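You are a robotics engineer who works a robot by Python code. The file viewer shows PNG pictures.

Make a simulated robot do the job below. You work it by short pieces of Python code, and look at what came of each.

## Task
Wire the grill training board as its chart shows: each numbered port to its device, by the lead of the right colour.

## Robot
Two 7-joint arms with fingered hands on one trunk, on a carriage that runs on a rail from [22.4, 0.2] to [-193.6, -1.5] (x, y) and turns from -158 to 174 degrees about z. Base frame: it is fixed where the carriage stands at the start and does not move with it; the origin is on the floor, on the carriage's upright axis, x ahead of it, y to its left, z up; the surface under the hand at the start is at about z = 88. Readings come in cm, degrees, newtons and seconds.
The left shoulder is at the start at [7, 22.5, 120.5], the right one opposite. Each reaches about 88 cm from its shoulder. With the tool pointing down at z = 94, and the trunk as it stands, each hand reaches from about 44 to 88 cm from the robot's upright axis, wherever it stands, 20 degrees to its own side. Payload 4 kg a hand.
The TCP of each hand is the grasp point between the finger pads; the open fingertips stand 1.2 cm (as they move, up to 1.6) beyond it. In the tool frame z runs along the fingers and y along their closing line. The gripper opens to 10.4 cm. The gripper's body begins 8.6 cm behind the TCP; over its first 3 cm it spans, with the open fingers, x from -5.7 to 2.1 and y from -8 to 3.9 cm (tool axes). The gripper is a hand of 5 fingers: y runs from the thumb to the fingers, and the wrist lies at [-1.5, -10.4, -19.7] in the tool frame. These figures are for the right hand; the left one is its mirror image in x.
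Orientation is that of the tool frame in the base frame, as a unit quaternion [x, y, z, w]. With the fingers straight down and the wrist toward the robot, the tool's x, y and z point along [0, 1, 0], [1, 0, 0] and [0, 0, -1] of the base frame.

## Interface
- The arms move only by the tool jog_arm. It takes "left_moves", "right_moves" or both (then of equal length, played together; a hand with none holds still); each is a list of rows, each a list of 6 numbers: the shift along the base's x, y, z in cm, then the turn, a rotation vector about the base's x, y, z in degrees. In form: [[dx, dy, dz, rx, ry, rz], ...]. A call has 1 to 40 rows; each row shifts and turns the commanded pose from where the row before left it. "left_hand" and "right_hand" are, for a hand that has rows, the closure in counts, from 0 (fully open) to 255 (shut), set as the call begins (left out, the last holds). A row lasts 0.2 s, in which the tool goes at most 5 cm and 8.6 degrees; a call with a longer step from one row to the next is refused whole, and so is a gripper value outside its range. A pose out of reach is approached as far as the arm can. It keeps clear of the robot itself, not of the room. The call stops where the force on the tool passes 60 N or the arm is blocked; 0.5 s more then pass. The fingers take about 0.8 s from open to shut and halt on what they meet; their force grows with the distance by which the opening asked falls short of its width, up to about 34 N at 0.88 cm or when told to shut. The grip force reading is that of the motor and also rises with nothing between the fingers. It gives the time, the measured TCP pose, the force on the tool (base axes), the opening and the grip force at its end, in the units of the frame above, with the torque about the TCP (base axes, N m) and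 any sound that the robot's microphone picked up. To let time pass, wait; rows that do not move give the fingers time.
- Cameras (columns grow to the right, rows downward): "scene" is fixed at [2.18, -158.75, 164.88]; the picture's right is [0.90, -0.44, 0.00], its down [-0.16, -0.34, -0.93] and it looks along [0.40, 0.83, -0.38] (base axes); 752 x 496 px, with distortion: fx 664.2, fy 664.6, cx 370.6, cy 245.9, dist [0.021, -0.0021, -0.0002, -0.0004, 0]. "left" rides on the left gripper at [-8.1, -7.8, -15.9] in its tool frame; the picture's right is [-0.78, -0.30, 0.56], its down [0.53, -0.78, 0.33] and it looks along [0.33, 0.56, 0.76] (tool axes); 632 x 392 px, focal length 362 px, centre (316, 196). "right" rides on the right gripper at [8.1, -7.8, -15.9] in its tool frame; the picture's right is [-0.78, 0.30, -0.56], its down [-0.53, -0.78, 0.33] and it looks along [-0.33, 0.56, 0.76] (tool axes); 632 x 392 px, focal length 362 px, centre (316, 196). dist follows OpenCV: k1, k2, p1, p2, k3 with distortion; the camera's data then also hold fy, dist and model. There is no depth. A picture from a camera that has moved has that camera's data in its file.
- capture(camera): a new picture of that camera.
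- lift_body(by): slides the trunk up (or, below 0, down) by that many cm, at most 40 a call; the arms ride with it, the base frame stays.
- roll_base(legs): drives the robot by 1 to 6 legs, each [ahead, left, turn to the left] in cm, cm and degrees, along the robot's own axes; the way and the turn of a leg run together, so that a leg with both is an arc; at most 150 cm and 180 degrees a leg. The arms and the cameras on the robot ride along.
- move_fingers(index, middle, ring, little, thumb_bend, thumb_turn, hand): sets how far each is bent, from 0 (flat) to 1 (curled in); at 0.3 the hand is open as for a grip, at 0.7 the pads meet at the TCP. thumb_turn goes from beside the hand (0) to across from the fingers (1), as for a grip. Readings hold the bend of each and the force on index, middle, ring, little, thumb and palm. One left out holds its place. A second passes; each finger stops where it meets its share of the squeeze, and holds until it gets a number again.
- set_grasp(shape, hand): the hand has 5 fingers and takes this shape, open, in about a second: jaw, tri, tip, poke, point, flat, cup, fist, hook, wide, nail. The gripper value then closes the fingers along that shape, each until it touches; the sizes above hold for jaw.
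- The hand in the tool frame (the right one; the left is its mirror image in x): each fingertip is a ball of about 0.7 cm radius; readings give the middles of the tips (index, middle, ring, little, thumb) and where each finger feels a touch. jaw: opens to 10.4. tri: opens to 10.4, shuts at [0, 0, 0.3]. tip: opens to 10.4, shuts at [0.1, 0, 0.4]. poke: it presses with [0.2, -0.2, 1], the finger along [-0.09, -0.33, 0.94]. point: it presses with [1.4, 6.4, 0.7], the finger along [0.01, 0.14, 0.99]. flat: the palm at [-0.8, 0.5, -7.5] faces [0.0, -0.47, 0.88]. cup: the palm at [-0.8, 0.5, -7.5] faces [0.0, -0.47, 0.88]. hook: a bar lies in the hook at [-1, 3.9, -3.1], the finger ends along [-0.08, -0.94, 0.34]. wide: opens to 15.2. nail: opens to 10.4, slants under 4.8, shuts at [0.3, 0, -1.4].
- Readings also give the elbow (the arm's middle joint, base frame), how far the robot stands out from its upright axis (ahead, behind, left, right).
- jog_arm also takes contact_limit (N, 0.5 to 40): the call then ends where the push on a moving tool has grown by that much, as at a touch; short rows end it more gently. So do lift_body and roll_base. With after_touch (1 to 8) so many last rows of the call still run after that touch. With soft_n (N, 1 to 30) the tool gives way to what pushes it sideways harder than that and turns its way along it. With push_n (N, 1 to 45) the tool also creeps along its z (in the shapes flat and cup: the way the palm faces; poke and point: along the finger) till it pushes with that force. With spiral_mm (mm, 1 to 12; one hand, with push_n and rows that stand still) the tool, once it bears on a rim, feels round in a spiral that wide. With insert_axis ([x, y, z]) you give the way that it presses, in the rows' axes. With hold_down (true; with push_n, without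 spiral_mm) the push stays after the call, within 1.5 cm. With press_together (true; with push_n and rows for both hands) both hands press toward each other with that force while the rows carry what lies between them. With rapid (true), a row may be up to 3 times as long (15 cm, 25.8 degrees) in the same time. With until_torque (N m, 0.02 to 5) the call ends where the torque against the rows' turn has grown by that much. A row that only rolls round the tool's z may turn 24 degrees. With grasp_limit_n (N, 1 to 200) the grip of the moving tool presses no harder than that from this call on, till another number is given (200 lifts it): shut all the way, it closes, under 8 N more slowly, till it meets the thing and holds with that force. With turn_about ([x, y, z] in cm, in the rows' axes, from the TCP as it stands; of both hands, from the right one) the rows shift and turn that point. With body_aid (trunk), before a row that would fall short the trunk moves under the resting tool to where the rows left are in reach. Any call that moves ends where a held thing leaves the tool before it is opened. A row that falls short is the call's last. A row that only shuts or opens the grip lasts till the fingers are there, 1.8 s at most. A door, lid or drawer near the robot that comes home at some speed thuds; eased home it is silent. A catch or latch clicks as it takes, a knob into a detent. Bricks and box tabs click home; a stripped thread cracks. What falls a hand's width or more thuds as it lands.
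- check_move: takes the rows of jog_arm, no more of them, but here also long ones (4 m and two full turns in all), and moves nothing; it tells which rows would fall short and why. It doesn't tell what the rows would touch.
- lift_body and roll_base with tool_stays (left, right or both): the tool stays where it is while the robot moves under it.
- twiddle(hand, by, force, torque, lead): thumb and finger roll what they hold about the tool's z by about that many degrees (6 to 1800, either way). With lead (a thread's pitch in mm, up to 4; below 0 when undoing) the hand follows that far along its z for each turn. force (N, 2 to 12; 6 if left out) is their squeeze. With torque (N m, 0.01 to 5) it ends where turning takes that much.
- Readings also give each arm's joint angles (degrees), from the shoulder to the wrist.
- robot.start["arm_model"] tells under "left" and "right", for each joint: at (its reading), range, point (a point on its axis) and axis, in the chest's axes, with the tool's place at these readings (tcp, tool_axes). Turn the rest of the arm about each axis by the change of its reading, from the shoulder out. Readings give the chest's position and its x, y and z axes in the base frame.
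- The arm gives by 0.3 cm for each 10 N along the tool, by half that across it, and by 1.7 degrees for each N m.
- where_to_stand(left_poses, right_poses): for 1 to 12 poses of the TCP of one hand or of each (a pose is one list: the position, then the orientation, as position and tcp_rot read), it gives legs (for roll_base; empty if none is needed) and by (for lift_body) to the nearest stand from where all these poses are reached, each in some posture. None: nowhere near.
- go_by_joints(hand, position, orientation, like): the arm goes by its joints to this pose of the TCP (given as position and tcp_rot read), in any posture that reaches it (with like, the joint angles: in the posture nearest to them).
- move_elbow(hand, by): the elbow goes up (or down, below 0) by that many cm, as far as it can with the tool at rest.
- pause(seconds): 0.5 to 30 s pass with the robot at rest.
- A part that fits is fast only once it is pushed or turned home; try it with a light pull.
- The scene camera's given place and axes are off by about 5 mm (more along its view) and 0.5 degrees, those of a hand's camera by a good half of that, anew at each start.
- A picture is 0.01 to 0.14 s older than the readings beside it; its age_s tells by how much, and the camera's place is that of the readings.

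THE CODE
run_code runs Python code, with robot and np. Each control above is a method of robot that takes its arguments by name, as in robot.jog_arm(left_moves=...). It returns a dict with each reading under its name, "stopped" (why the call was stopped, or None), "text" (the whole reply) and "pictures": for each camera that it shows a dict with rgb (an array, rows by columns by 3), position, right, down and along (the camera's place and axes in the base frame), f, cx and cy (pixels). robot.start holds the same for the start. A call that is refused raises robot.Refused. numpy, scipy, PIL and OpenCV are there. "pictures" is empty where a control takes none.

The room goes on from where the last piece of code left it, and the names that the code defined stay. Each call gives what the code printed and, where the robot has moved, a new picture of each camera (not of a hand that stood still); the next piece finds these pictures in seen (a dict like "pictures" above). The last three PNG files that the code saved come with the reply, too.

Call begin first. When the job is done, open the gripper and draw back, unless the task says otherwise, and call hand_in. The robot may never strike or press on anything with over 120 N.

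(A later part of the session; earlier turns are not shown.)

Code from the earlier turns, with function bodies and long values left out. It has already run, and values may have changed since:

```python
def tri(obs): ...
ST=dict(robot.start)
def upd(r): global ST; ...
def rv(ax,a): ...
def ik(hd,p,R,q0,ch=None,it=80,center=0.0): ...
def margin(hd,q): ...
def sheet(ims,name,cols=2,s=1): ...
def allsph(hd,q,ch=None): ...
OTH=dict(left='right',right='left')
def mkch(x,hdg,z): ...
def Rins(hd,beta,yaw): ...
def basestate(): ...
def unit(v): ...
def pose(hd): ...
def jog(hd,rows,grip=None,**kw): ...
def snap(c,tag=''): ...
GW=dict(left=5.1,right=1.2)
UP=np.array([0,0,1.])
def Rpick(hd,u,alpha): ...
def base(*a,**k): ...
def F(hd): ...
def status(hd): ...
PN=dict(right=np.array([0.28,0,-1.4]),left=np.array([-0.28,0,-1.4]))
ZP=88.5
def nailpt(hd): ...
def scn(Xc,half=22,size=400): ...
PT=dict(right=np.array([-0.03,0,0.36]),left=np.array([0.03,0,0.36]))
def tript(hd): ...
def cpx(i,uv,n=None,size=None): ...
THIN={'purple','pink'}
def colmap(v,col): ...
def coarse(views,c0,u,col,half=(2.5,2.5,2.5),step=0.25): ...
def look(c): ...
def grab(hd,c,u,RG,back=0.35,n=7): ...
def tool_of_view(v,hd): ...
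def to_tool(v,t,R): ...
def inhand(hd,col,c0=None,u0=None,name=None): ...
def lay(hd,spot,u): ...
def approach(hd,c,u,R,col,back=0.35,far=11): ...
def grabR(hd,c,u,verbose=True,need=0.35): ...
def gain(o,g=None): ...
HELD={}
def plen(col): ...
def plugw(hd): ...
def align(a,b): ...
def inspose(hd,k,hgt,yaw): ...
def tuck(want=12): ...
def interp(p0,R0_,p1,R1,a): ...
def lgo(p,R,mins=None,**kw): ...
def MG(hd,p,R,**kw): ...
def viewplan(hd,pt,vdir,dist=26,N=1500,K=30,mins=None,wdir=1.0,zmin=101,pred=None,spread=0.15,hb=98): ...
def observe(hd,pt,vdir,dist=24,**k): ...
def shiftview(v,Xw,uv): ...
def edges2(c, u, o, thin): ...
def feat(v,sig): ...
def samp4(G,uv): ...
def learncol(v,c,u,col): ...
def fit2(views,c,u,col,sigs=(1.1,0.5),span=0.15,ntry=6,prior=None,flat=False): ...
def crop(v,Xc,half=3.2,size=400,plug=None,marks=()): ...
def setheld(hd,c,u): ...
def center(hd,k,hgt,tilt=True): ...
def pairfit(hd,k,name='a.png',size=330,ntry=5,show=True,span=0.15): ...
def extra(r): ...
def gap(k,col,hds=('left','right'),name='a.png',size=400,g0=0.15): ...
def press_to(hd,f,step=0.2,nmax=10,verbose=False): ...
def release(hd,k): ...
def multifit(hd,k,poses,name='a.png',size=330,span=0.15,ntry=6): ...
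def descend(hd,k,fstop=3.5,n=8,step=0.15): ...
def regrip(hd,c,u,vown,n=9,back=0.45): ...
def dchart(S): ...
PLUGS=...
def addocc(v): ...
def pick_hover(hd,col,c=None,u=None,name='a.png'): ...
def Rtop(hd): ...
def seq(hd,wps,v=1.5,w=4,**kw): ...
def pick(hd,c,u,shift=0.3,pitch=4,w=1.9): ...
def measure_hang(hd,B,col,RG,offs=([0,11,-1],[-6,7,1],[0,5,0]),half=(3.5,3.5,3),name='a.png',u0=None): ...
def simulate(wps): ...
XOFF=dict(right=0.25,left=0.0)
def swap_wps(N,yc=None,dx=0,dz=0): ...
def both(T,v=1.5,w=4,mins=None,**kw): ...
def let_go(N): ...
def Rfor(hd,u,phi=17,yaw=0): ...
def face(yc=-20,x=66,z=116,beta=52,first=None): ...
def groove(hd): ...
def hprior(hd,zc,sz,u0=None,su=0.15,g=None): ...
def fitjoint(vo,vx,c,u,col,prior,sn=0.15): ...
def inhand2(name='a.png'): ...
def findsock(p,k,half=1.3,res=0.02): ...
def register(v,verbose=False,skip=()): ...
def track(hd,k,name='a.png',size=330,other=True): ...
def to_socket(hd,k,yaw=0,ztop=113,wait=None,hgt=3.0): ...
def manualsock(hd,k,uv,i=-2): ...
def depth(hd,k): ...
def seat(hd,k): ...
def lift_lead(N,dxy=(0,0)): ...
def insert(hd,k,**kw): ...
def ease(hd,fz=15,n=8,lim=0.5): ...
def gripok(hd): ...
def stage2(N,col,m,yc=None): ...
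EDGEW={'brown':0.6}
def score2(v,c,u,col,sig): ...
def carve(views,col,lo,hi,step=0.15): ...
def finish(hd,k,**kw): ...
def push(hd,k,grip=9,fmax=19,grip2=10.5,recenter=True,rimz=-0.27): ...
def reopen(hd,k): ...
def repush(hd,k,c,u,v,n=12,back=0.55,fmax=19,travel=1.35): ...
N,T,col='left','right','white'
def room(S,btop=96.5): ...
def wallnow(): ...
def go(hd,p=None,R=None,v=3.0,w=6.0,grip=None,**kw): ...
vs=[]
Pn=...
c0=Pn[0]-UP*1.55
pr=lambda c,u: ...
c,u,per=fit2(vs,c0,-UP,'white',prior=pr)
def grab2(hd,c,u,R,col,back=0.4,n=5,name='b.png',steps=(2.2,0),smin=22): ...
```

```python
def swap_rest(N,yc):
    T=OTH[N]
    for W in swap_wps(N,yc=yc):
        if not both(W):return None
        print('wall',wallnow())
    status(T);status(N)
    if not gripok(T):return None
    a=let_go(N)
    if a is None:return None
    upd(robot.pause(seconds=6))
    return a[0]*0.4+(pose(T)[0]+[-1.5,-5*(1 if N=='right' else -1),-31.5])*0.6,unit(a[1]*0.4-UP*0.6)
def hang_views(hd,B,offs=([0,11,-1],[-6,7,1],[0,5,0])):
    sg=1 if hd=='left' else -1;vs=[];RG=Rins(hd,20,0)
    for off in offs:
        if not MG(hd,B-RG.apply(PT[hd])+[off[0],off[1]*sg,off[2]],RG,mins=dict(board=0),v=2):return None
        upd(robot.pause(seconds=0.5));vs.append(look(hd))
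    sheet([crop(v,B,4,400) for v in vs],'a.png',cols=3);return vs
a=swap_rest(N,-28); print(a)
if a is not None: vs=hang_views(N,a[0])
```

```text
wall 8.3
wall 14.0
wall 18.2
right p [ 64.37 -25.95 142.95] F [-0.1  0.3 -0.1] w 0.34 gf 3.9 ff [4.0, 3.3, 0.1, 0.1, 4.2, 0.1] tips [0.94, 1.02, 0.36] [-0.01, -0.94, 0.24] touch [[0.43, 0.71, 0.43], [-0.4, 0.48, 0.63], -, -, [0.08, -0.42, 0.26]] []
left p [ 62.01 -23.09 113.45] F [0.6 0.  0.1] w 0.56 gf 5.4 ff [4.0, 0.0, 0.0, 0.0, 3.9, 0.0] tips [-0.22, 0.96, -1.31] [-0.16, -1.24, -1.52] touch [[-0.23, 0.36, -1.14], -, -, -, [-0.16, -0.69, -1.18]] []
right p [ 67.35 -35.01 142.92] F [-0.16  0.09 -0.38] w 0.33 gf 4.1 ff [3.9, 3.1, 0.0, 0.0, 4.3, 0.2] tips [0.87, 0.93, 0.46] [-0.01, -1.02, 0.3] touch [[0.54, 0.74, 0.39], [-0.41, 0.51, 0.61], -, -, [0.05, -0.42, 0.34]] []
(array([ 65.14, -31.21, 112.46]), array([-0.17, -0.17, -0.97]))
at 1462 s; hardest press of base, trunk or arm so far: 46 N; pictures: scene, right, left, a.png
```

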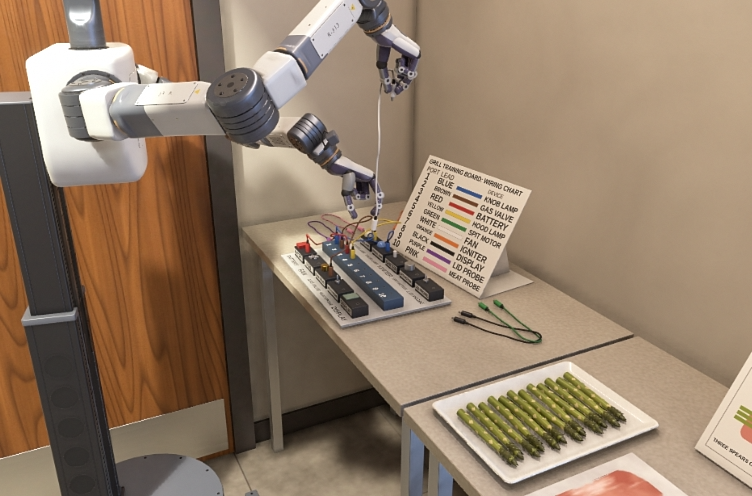

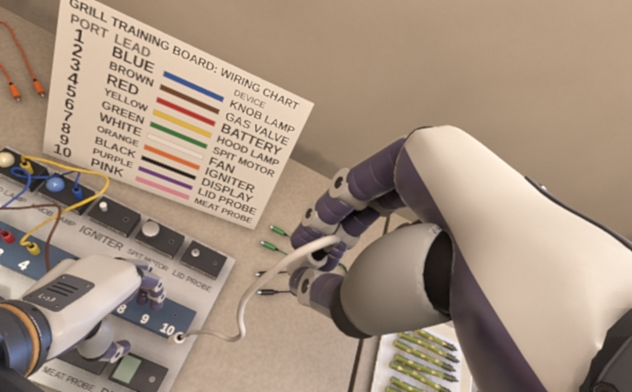

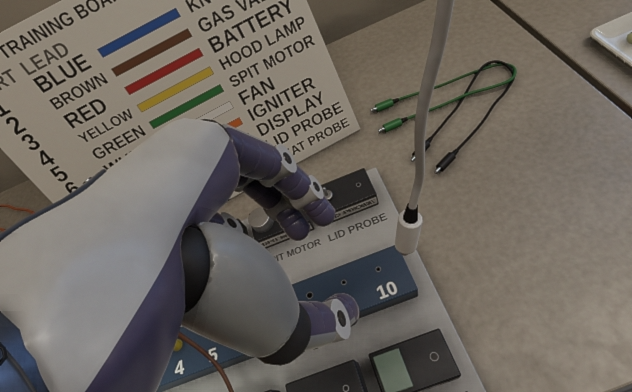

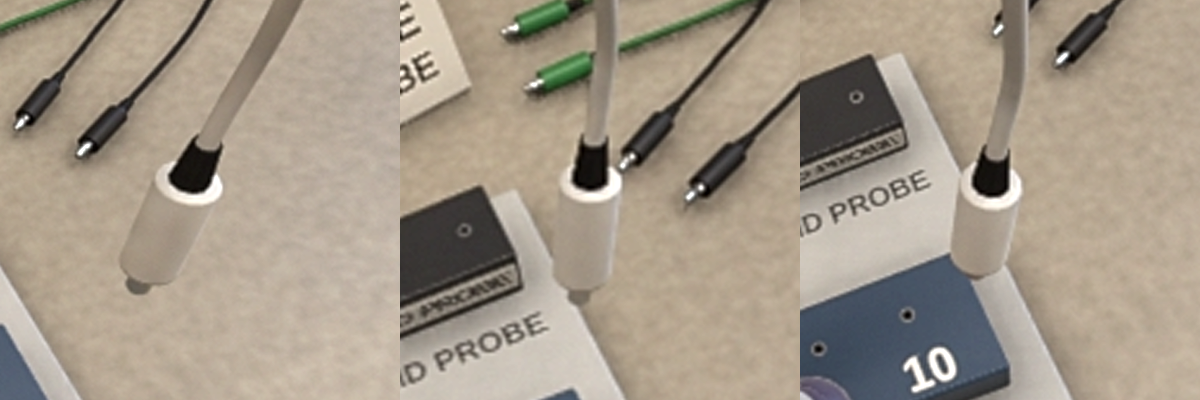

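```python
def fit_neck(vs,uvs,col,u0=-UP,su=0.25):
    n=len(vs);Pn,e=tri([cpx(i-n,uv) for i,uv in enumerate(uvs)]);print('neck',Pn,e)
    pr=lambda c,u:(np.linalg.norm(c-u*1.62-Pn)/0.12)**2+(np.linalg.norm(u-u0)/su)**2
    c,u,per=fit2(vs,Pn+u0*1.62,u0,col,prior=pr);print(c,u,per)
    sheet([crop(v,c,3,300,plug=(c,u,col in THIN)) for v in vs],'a.png',cols=n);return c,u,per
m=fit_neck(vs,((196,170),(193,165),(194,175)),col,u0=unit([-0.12,0.1,-1]))
if min(m[2])>28: print(grab2(N,m[0],m[1],Rfor(N,m[1]),col))
```

```text
neck [ 65.46 -31.23 113.1 ] [0.04, 0.06, 0.06]
[ 65.33 -30.87 111.54] [-0.11  0.21 -0.97] [28, 31, 35]
at 1462 s; hardest press of base, trunk or arm so far: 46 N; pictures: a.png
```

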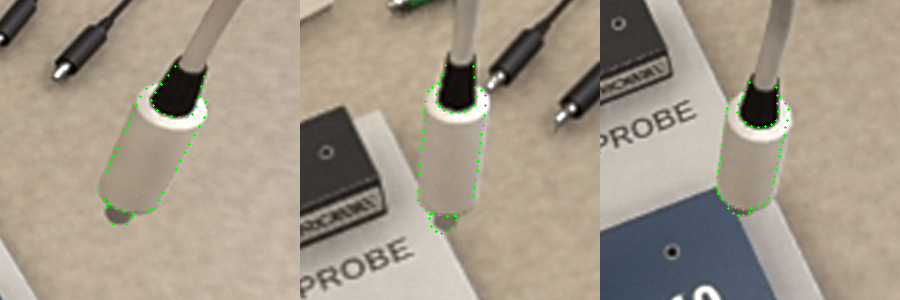

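```python
ok=grab2(N,m[0],m[1],Rfor(N,m[1]),col); print(ok)
if ok:
    print(face(yc=-24)); print(inhand2()); status('left'); status('right'); print(wallnow())
```

```text
pre-close offset [-0.12 -0.04 -0.01] [43]
left p [ 65.43 -30.95 112.31] F [-0.12  0.1   0.09] w 0.58 gf 3.3 ff [2.0, 1.5, 0.0, 0.0, 2.9, 0.1] tips [-0.88, 1.01, 0.34] [-0.05, -1.04, 0.3] touch [[-0.46, 0.67, 0.34], [0.34, 0.6, 0.63], -, -, [0.0, -0.41, 0.3]] []
   mid [0.86, 0.88, 0.46]
True
True
in hand left [0.01 0.15 0.71] [ 0.21 -0.02  0.98] [35, 38] shift [ 0.09 -0.03] groove [-0.14  0.11]
in hand right [-0.09 -0.06  0.72] [-0.14 -0.02  0.99] [24, 32] shift [0.  0.3] groove [0.06 0.11]
{'left': [35, 38], 'right': [24, 32]}
left p [ 65.94 -15.81 116.09] F [ 0.08 -0.28  0.09] w 0.55 gf 2.8 ff [1.6, 1.1, 0.1, 0.0, 2.3, 0.0] tips [-0.88, 1.05, 0.45] [-0.01, -1.08, 0.35] touch [[-0.57, 0.59, 0.3], [0.36, 0.47, 0.47], -, -, [-0.04, -0.46, 0.31]] []
right p [ 66.03 -32.03 116.1 ] F [-0.32  0.16 -0.13] w 0.22 gf 4.2 ff [3.9, 2.9, 0.1, 0.1, 4.2, 0.0] tips [0.87, 0.93, 0.46] [0.02, -1.04, 0.33] touch [[0.63, 0.69, 0.43], [-0.35, 0.49, 0.66], -, -, [0.13, -0.44, 0.36]] []
9.0
at 1478 s; hardest press of base, trunk or arm so far: 46 N; pictures: scene, right, left, b.png, a.png
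```

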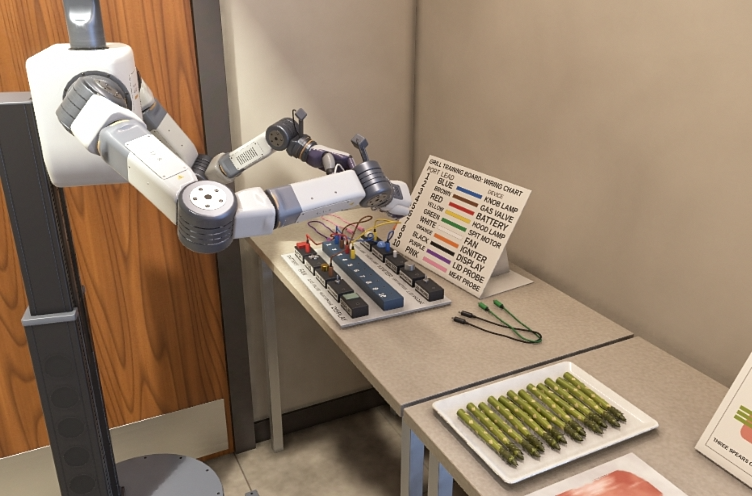

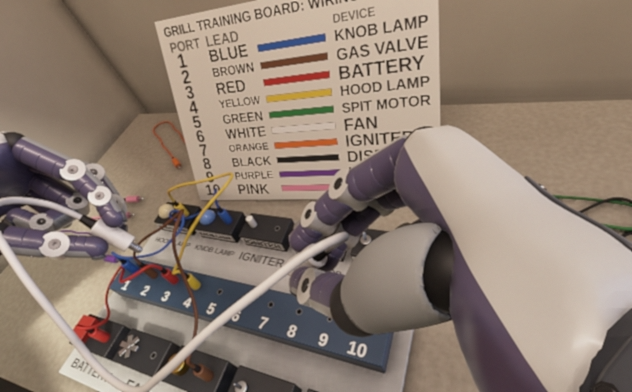

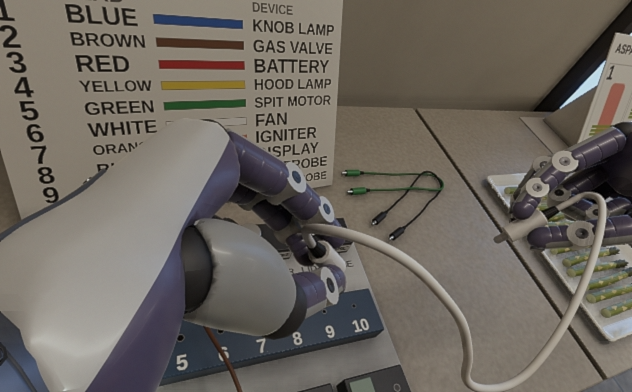

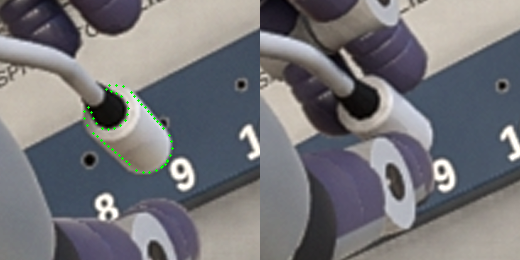

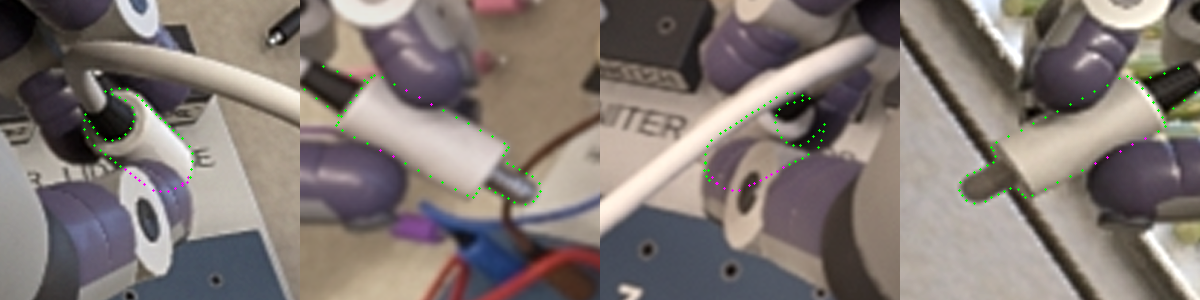

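```python
H=HELD['right'];H['c']=np.array([0.12,0.14,0.74]);H['u']=unit([-0.16,-0.02,0.99]);H['zc']=0.74;H['u0']=H['u'].copy()
print(base(None,None,135,order='z'))
print(to_socket('left','fan',yaw=0,wait=[2,-19,111]))
print(track('left','fan',size=450),wallnow())
```

```text
True
True
track left fan c [0.01 0.11 0.71] u [ 0.2  -0.03  0.98] [41] socks ['p5', 'p6', 'p7', 'p8', 'p9', 'fan', 'ign'] vis-est [-0.03  0.1   0.01] tip-socket [-0.11  0.26  3.17] tilt [-0.01 -0.01]
(array([-0.11,  0.26,  3.17]), array([-0.01, -0.01, -1.  ]), 41, True) 6.9
at 1491 s; hardest press of base, trunk or arm so far: 46 N; pictures: scene, right, left, a.png
```

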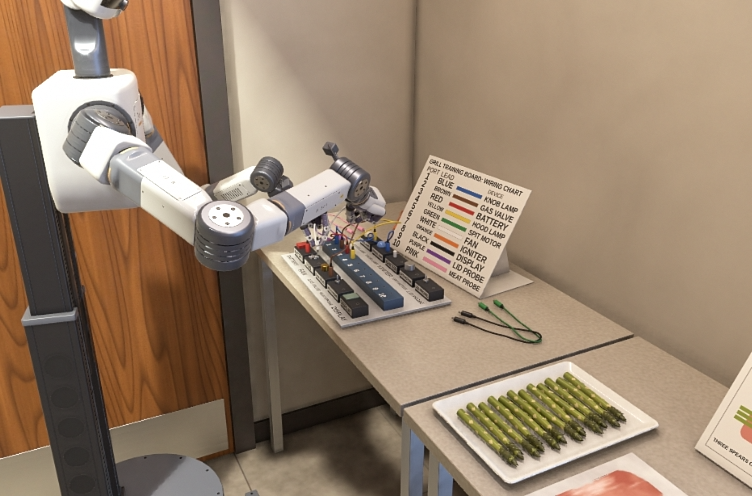

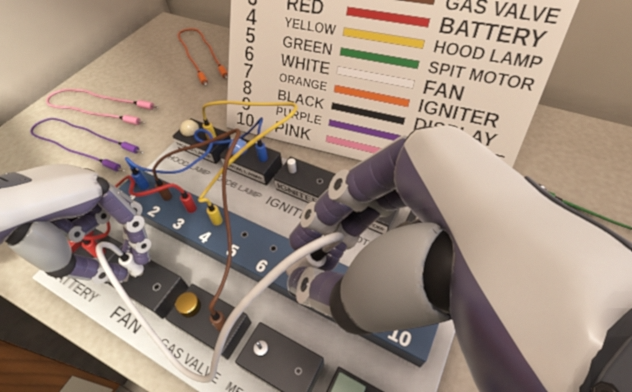

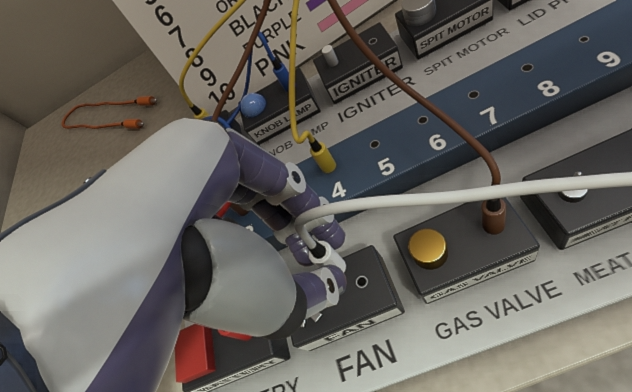

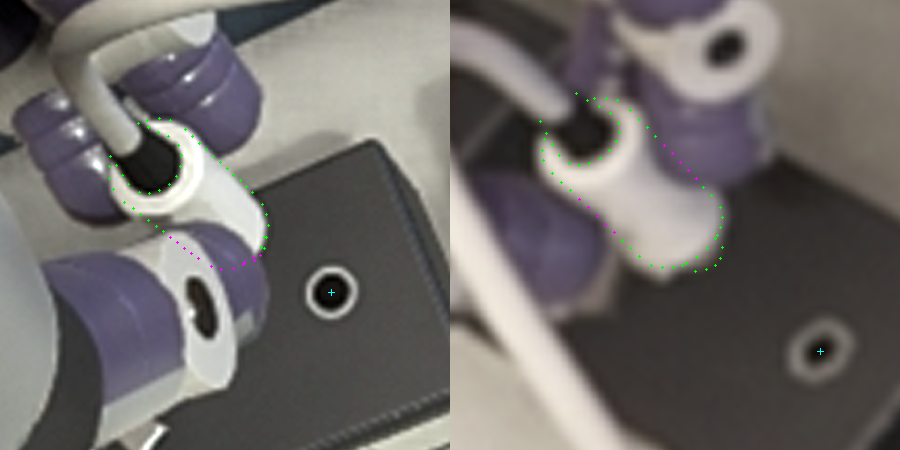

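```python
center('left','fan',1.5); d,uw,s_,ok=track('left','fan',size=450)
if ok and s_>28: print(finish('left','fan',grip2=12))
```

```text
track left fan c [0.01 0.12 0.71] u [ 0.2  -0.03  0.98] [44] socks ['p5', 'p6', 'p7', 'p8', 'p9', 'fan', 'ign'] vis-est [ 0.03 -0.1  -0.08] tip-socket [ 0.06 -0.11  1.4 ] tilt [0.01 0.  ]
push left fan event ['hardest press of base, trunk or arm so far: 46 N', 'stops so far: 1'] 0.09:0.0(-0.4,-0.0) lat [0. 0.]
left p [61.72 -4.08 95.  ] F [-0.38 -0.02  0.03] w 0.63 gf 3.0 ff [2.2, 1.3, 0.1, 0.0, 2.4, 0.1] tips [-0.88, 1.05, 0.45] [0.02, -1.07, 0.38] touch [[-0.58, 0.62, 0.3], [0.46, 0.48, 0.51], -, -, [-0.07, -0.34, 0.25]] []
event ['hardest press of base, trunk or arm so far: 46 N', 'stops so far: 1']
at 1494 s; hardest press of base, trunk or arm so far: 46 N; pictures: scene, left, a.png
```

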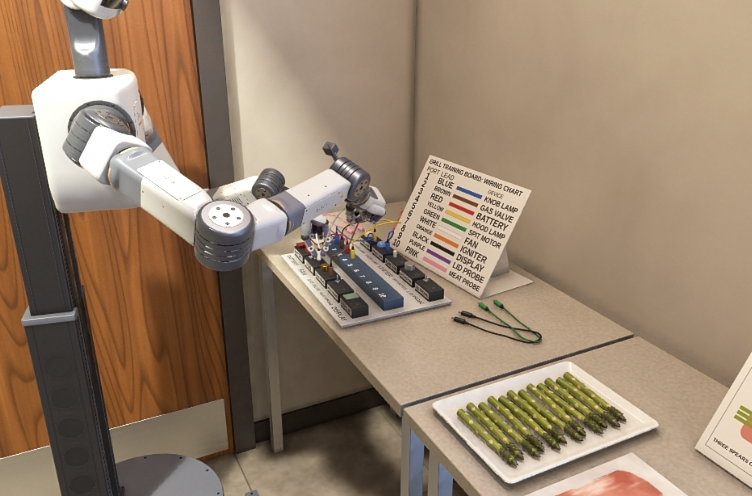

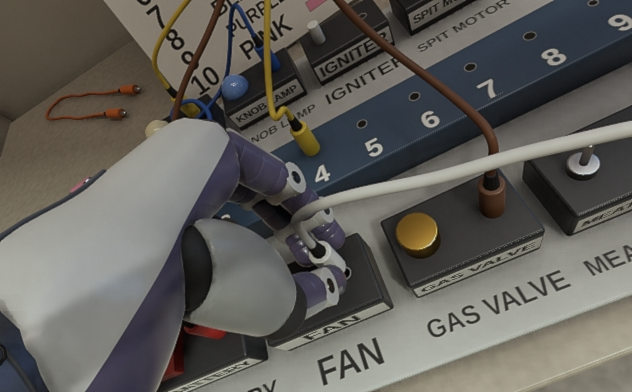

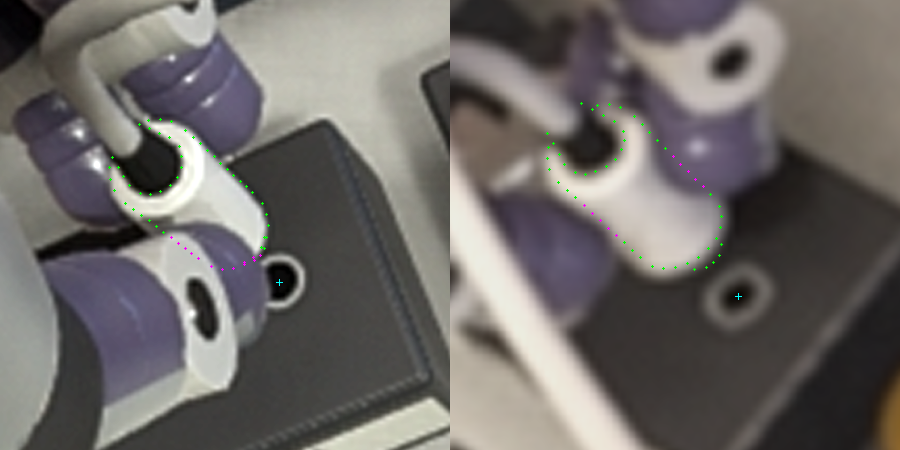

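```python
_extra=extra
KNOWN={'hardest press of base, trunk or arm so far: 46 N','stops so far: 1'}
def extra(r): return [e for e in _extra(r) if e not in KNOWN]
print(finish('left','fan',grip2=12,recenter=False))
```

```text
push left fan snap -0.03:-0.2(0.3,0.1) -0.18:0.3(-0.6,-0.0) -0.33:2.6(-0.3,0.2) -0.48:3.1(-0.1,0.1) -0.63:4.1(-0.2,0.4) -0.78:5.5(-0.1,0.1) -0.93:7.3(0.1,0.0) -1.08:7.2(-0.4,0.8) -1.23:9.2(-0.6,0.9) -1.33:10.3(-0.4,0.0) -1.43:10.9(-0.6,-1.0) -1.53:12.2(-0.7,1.4) -1.63:12.7(-0.9,0.9) -1.69:13.6(-0.7,0.1) -1.75:11.6(-1.0,0.1) lat [-0.21  0.23]
left p [61.6  -3.92 93.81] F [-1.03  0.12 11.55] w 0.5 gf 12.3 ff [10.3, 5.5, 0.0, 0.1, 11.3, 0.0] tips [-0.85, 0.9, 0.25] [0.11, -0.9, 0.29] touch [[-0.58, 0.65, 0.25], [0.53, 0.39, 0.81], -, -, [0.08, -0.43, 0.3]] ['heard: snap']
seated at [ 0.87  0.06 12.82] []
left p [61.61 -0.42 98.81] F [0.  0.  0.4] w 2.64 gf 0.0 ff [0.1, 0.0, 0.0, 0.1, 0.0, 0.0] tips [-0.81, 2.02, 0.37] [0.04, -1.97, 0.29] touch None []
sounds []
gap fan -0.12 per view [-0.3  0.2] [33. 54.]
snap
at 1516 s; hardest press of base, trunk or arm so far: 46 N; pictures: scene, left, b.png
```

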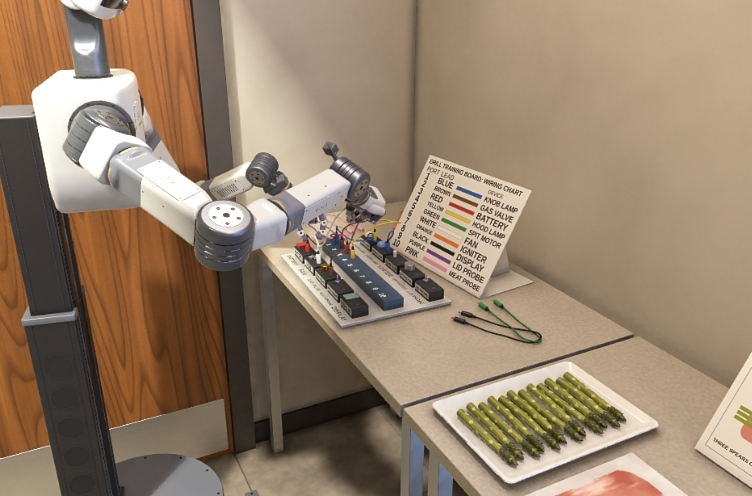

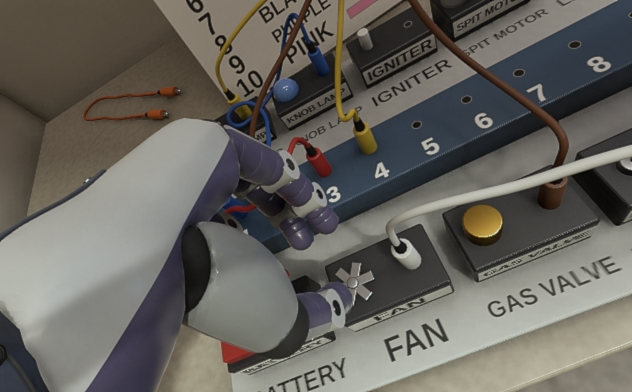

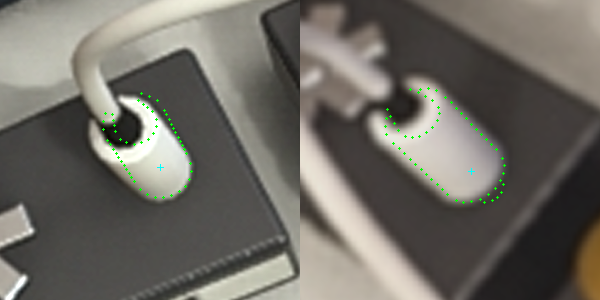

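```python
t,R=pose('left'); print(MG('left',t+[-1,1,7],R,mins=dict(board=-3),contact_limit=4),MG('left',t+[0,3,14],R,contact_limit=4))
print(to_socket('right','p6',yaw=0,wait=[-5,17,111],ztop=111))
print(track('right','p6',size=450),wallnow())
```

```text
True True
True
track right p6 c [0.24 0.19 0.74] u [-0.11 -0.05  0.99] [38] socks None vis-est [0. 0. 0.] tip-socket [0.01 0.26 2.97] tilt [-0.03  0.05]
(array([0.01, 0.26, 2.97]), array([-0.03,  0.05, -1.  ]), 38, False) 5.8
at 1531 s; hardest press of base, trunk or arm so far: 46 N; pictures: scene, right, left, a.png
```

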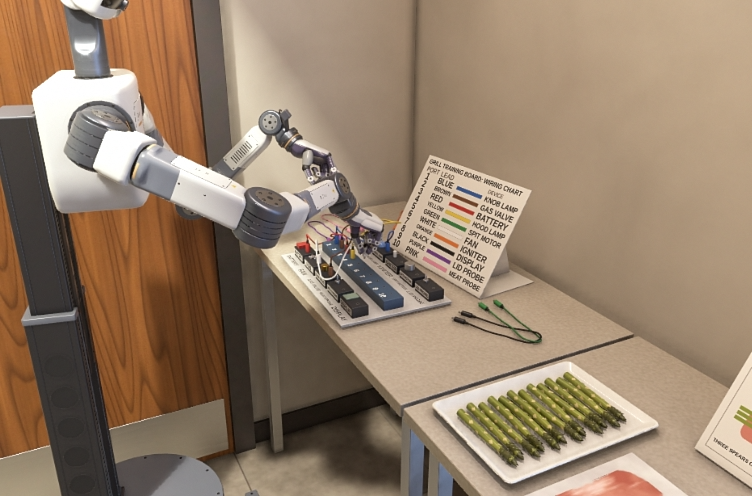

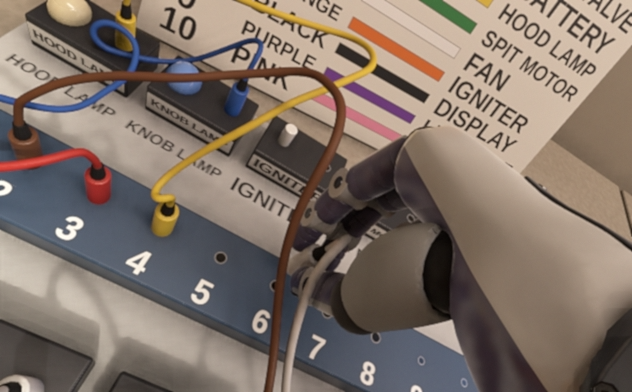

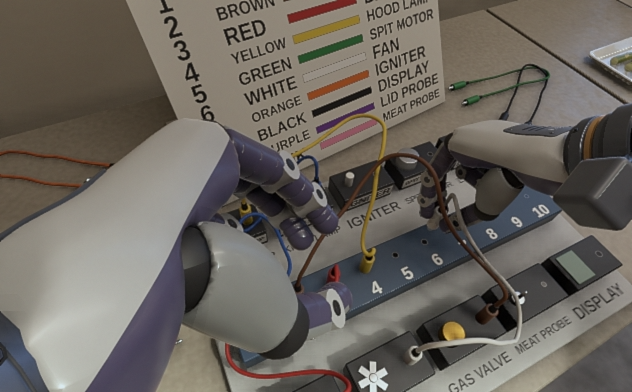

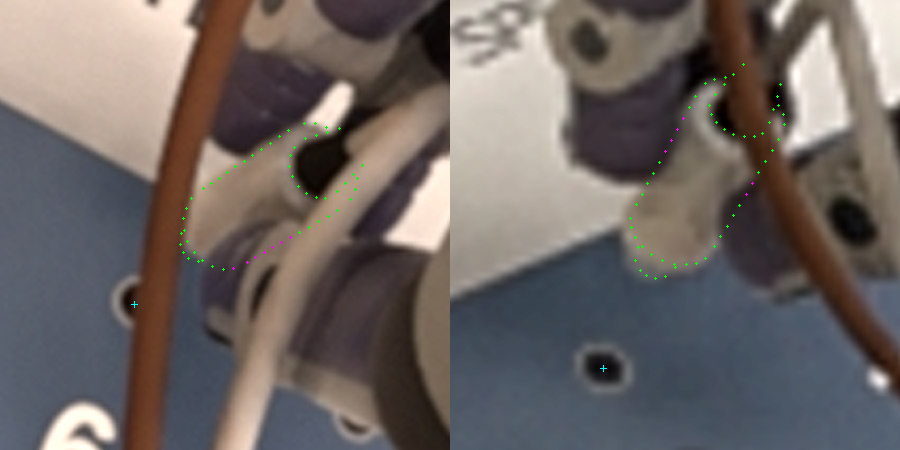

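```python
center('right','p6',1.5); d,uw,s_,ok=track('right','p6',size=450)
```

```text
track right p6 c [0.28 0.21 0.75] u [-0.08 -0.04  1.  ] [36] socks ['p5', 'p6', 'ign'] vis-est [-0.    0.    0.03] tip-socket [0.08 0.09 1.57] tilt [0.02 0.03]
at 1533 s; hardest press of base, trunk or arm so far: 46 N; pictures: scene, right, a.png
```

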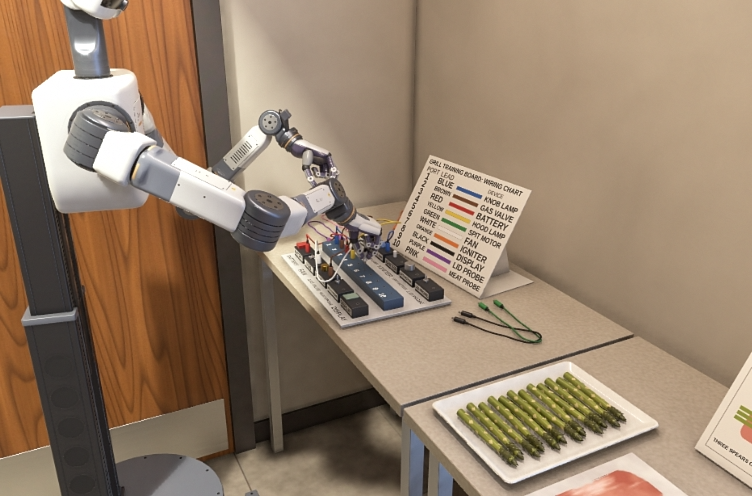

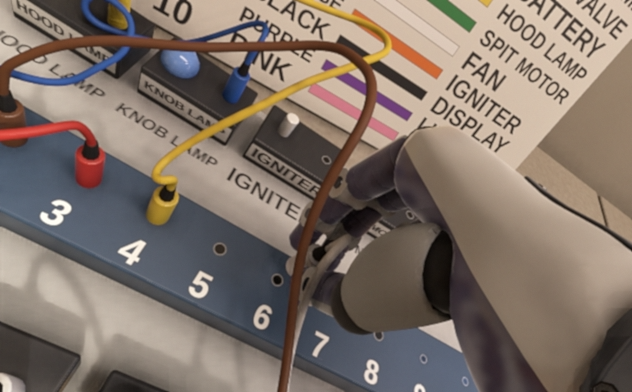

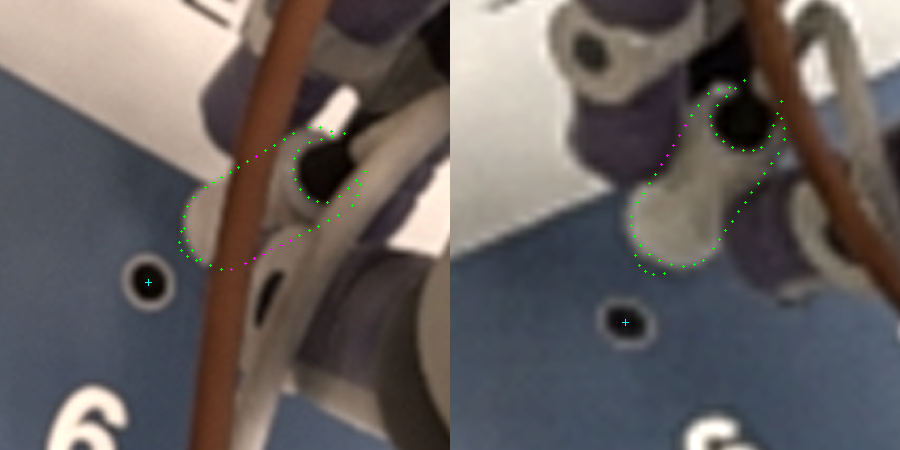

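```python
H=HELD['right'];H['c']=np.array([0.26,0.2,0.75]);H['u']=unit([-0.1,-0.04,0.99])
print(finish('right','p6',grip2=12))
```

```text
push right p6 snap 0.09:-0.1(0.2,0.2) -0.06:0.4(-0.1,-0.1) -0.21:2.4(0.2,-0.2) -0.26:3.2(0.3,-0.4) -0.31:3.5(0.9,-0.0) -0.36:3.8(-0.2,0.3) -0.51:5.0(0.8,-1.2) -0.66:5.8(0.3,-0.5) -0.81:6.0(-0.3,0.1) -0.96:7.4(-0.6,0.2) -1.11:10.1(-2.1,0.4) -1.21:10.3(-1.2,0.1) -1.31:11.6(-1.0,0.2) -1.41:12.4(-1.0,0.5) -1.51:12.3(-0.9,0.6) -1.61:13.0(-1.3,-0.4) -1.67:10.9(-0.9,0.9) lat [-0.32 -0.09]
right p [ 70.72 -13.44  93.83] F [-0.92  0.95 10.92] w 0.0 gf 11.8 ff [9.6, 0.1, 0.0, 0.1, 12.3, 0.0] tips [1.05, 1.06, 0.5] [-0.03, -0.42, 0.2] touch [[0.7, 0.82, 0.42], -, -, -, [-0.01, -0.02, 0.17]] ['heard: snap']
seated at [-2.19 -0.56 12.69] []
right p [ 70.77 -17.09  98.72] F [0.  0.1 0.6] w 2.9 gf 0.0 ff [0.0, 0.0, 0.1, 0.0, 0.0, 0.0] tips [0.89, 1.94, 0.39] [-0.04, -2.12, 0.27] touch None []
sounds []
gap p6 0.12 per view [0.12 0.12] [37. 28.]
snap
at 1556 s; hardest press of base, trunk or arm so far: 46 N; pictures: scene, right, b.png
```

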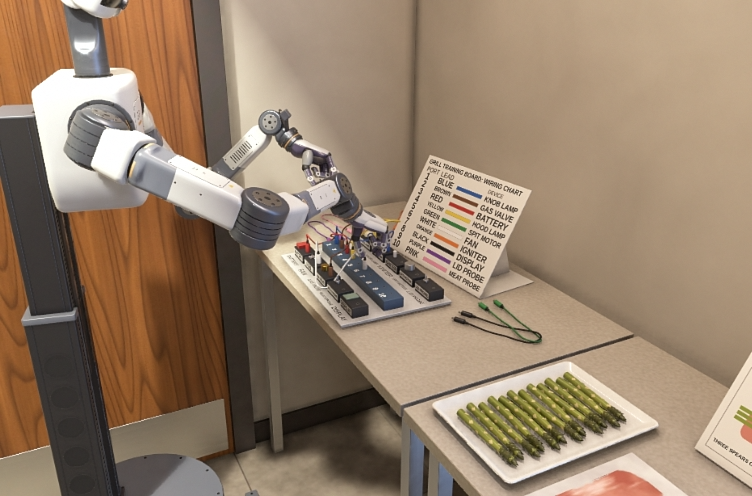

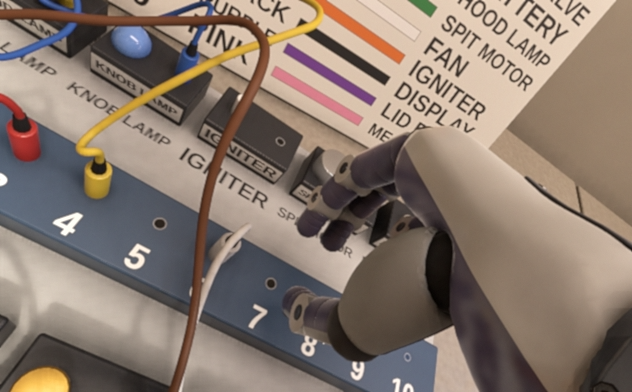

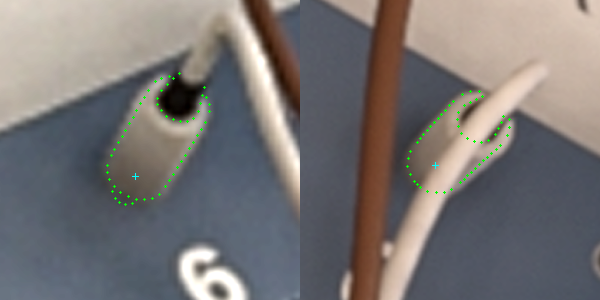

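```python
t,R=pose('right'); print(MG('right',t+[0,-3,6],R,mins=dict(board=-3),contact_limit=4),MG('right',t+[0,-12,14],R,contact_limit=4))
print(MG('left',[68,-4,118],Rins('left',25,5)),MG('right',[74,-42,112],Rins('right',15,0)))
c,u=PLUGS['green'];c=np.r_[c,ZP];R=Rpick('right',np.r_[u,0],0);R=rv(R.apply([1,0,0]),-4)*R;p=c-R.apply(PN['right']+[0,0.3,0])
for st in ([14,-12,132],[18,-12,132],[20,-8,132],[20,-12,135],[20,-15,130]):
    ch=mkch(*st) if mkch.__code__.co_argcount==3 else mkch(st)
    q,e=ik('right',p,R,np.array([62.94,47.97,-75.21,73.65,68.42,-42.93,9.81]),ch,it=60)
    print(st,q.round(),round(e,2),round(margin('right',q),1),{k:round(float(v),1) for k,v in room(allsph('right',q,ch)).items()})
```

```text
True True
True True
[14, -12, 132] [ 65.  17. -85.  30.  66. -22.  16.] 4.9 27.7 {'wall': 62.9, 'back': 26.5, 'table': -1.9, 'board': 3.4, 'chart': 4.6}
[18, -12, 132] [ 65.  10. -71.  14.  79. -27. -14.] 0.89 12.1 {'wall': 61.9, 'back': 22.8, 'table': -2.5, 'board': 3.1, 'chart': 2.9}
[20, -8, 132] [ 61.  26. -74.  37.  67. -30.   7.] 0.01 34.5 {'wall': 63.5, 'back': 22.0, 'table': -2.5, 'board': 3.1, 'chart': 2.8}
[20, -12, 135] [ 63.   8. -66.   7.  85. -25. -25.] 0.36 4.9 {'wall': 61.3, 'back': 22.3, 'table': -2.5, 'board': 3.1, 'chart': 2.8}
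[20, -15, 130] [ 65.  11. -72.  22.  74. -31.  -7.] 0.02 19.5 {'wall': 62.5, 'back': 22.0, 'table': -2.5, 'board': 3.1, 'chart': 2.8}
at 1569 s; hardest press of base, trunk or arm so far: 46 N; pictures: scene, right, left
```

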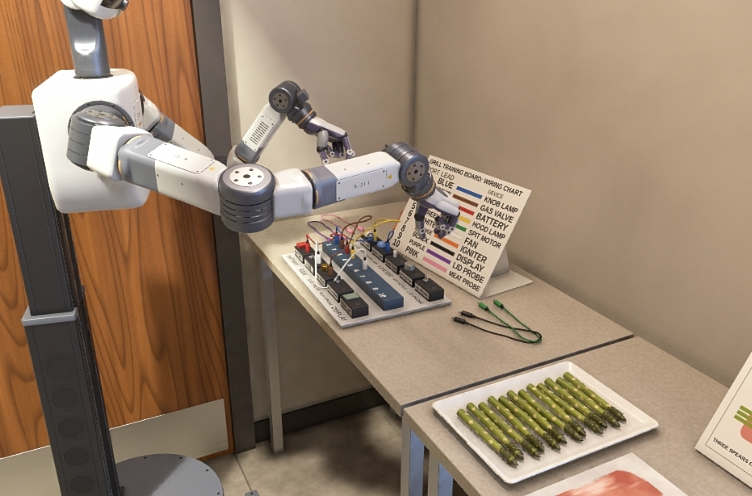

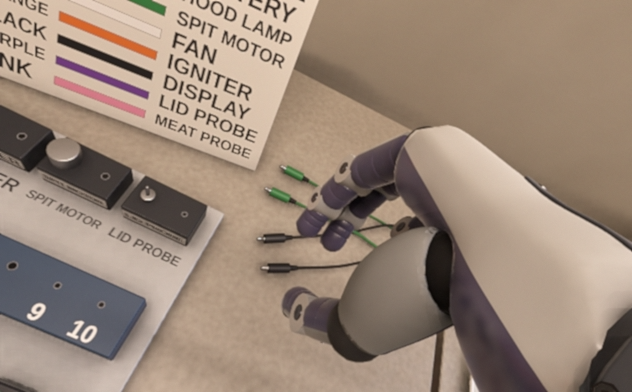

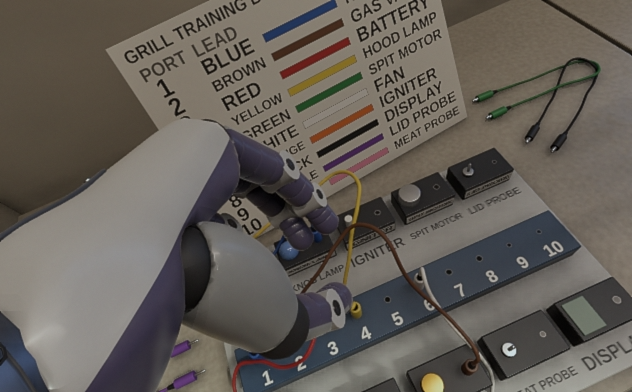

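```python
for st in ([20,-10,128],[21,-10,125],[20,-12,126]):
    q,e=ik('right',p,R,np.array([62.94,47.97,-75.21,73.65,68.42,-42.93,9.81]),mkch(*st),it=60)
    print(st,q.round(),round(e,2),round(margin('right',q),1),{k:round(float(v),1) for k,v in room(allsph('right',q,mkch(*st))).items()})
print(MG('left',[70,-10,122],Rins('left',20,0))); tuck(16); print(wallnow())
base(20,-10,128,stay='right',order='xhz',dry=True)
base(20,-10,128,stay='both',order='xhz',dry=True)
print([ (k,v) for k,v in ST.items() if 'out' in k or 'stands' in k])
```

```text
[20, -10, 128] [ 64.  26. -75.  42.  65. -35.  11.] 0.0 39.7 {'wall': 64.0, 'back': 22.0, 'table': -2.5, 'board': 3.1, 'chart': 2.8}
[21, -10, 125] [ 65.  31. -75.  51.  61. -39.  17.] 0.0 49.4 {'wall': 64.7, 'back': 22.0, 'table': -2.5, 'board': 3.1, 'chart': 2.8}
[20, -12, 126] [ 66.  24. -75.  41.  65. -37.  10.] 0.0 39.4 {'wall': 64.0, 'back': 22.0, 'table': -2.5, 'board': 3.1, 'chart': 2.8}
True
15.3
base dry {'wall': 14.7, 'back': 30.6, 'table': 13.6, 'board': 6.0, 'chart': 16.8, 'err': 0.0, 'other': 22.6} {'left': array([  53.2,    2.7,  -26.7,   98.2,   16. , -103.9,   51.8]), 'right': array([ 72.36,  65.38, -62.67,  94.64,  85.14, -62.12,  21.62])}
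base dry {'wall': 11.7, 'back': 38.9, 'table': 18.7, 'board': 11.6, 'chart': 26.8, 'err': 0.0, 'other': 22.8} {'left': array([  73.6 ,   15.24,  -49.33,  115.71,   45.16, -112.63,   86.96]), 'right': array([ 72.36,  65.38, -62.67,  94.64,  85.14, -62.12,  21.62])}
[('stands out', [79.5, 221.1, 29.4, 59.6]), ("right joints allow a turn about the tool's z of", [100.0, -40.0]), ("left joints allow a turn about the tool's z of", [160.0, -130.0]), ('left hand out of reach, approached as far as the arm can', "row 2 (row 2: the arm would meet the robot's body; short by 1.7 cm and 0.0 degrees)")]
at 1571 s; hardest press of base, trunk or arm so far: 46 N; pictures: scene, left
```

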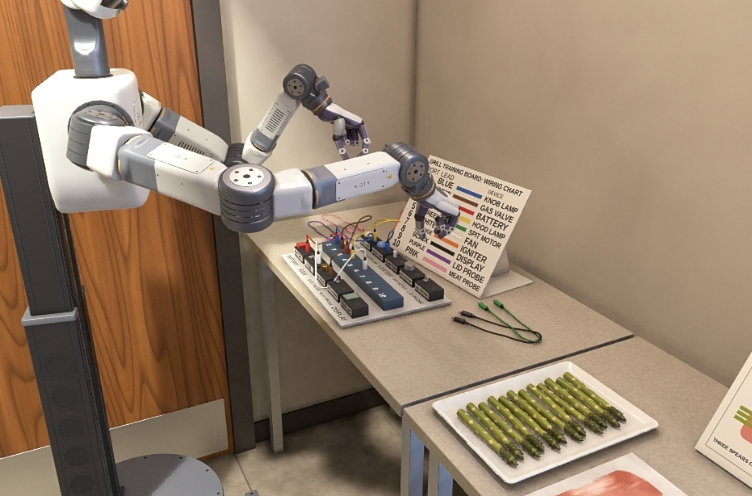

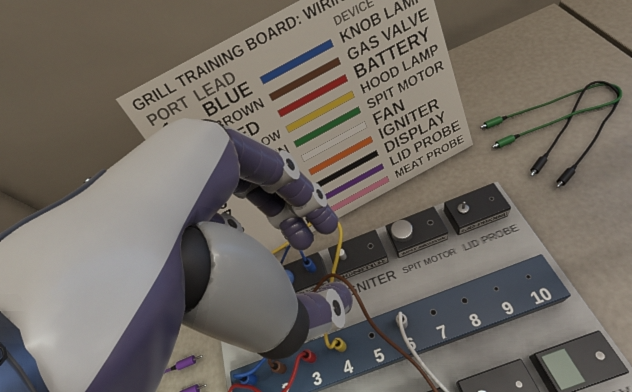

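```python
print(MG('left',[68,-8,130],Rins('left',20,0)),wallnow())
print(base(20,-10,129,stay='right',order='xhz'),wallnow(),basestate())
N,T,col='right','left','green'
m=pick_hover(N,col)
```

```text
True 12.4
True 13.2 [ 19.99 -10.   129.31]
plug green [ 91.18 -39.68  88.5 ] [-0.05  1.    0.  ] [46]
at 1585 s; hardest press of base, trunk or arm so far: 46 N; pictures: scene, right, left, a.png
```

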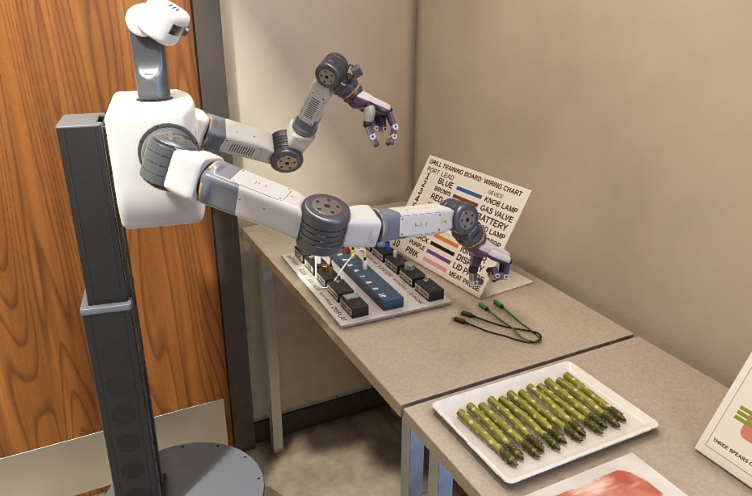

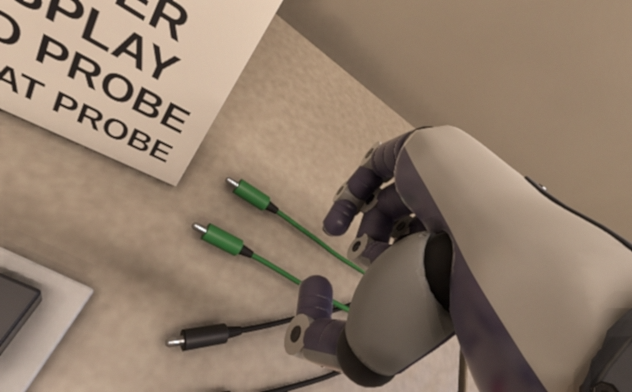

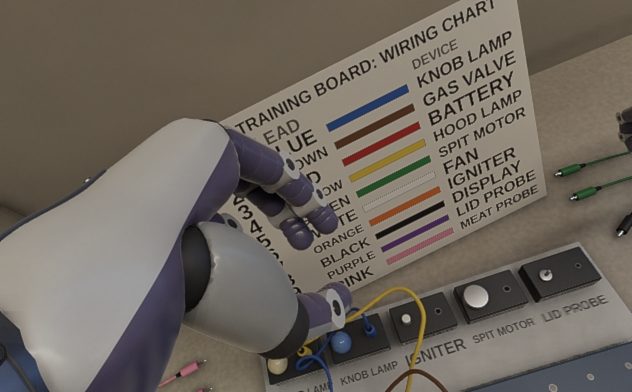

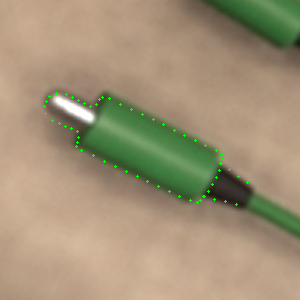

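```python
ok=pick(N,m[0],m[1]); print(ok)
ims=[scn([92,-52,90],16,450)]
if ok:
    t,R=pose(N)
    print(MG(N,t+[0,-3,7],R,v=1,mins=dict(table=-3,board=-1),contact_limit=3)); ims.append(scn([92,-52,92],16,450))
    print(MG(N,t+[-1,-8,15],R,v=1,contact_limit=3)); ims.append(scn([92,-52,92],16,450)); status(N)
sheet(ims,'a.png',cols=3)
```

```text
STOPPED: stopped in row 9 (right hand): the force on the tool changed by as much as was asked; the commanded pose now lies on the row's line, as far along as the tool got
nail tips z [88.88 88.74]
right p [ 90.91 -39.92  88.28] F [ 0.16 -0.34  0.08] w 0.72 gf 5.8 ff [4.0, 0.2, 0.0, 0.1, 3.9, 0.0] tips [0.39, 1.11, -1.3] [0.24, -1.33, -1.64] touch [[0.39, 0.47, -1.29], -, -, -, [0.29, -0.73, -1.41]] []
True
True
True
right p [ 89.93 -47.93 103.33] F [-0.3 -0.9  0. ] w 0.72 gf 4.7 ff [3.8, 0.0, 0.1, 0.0, 3.7, 0.1] tips [0.39, 1.11, -1.3] [0.35, -1.31, -1.45] touch [[0.43, 0.51, -1.34], -, -, -, [0.39, -0.77, -1.28]] []
at 1602 s; hardest press of base, trunk or arm so far: 46 N; pictures: scene, right, a.png
```

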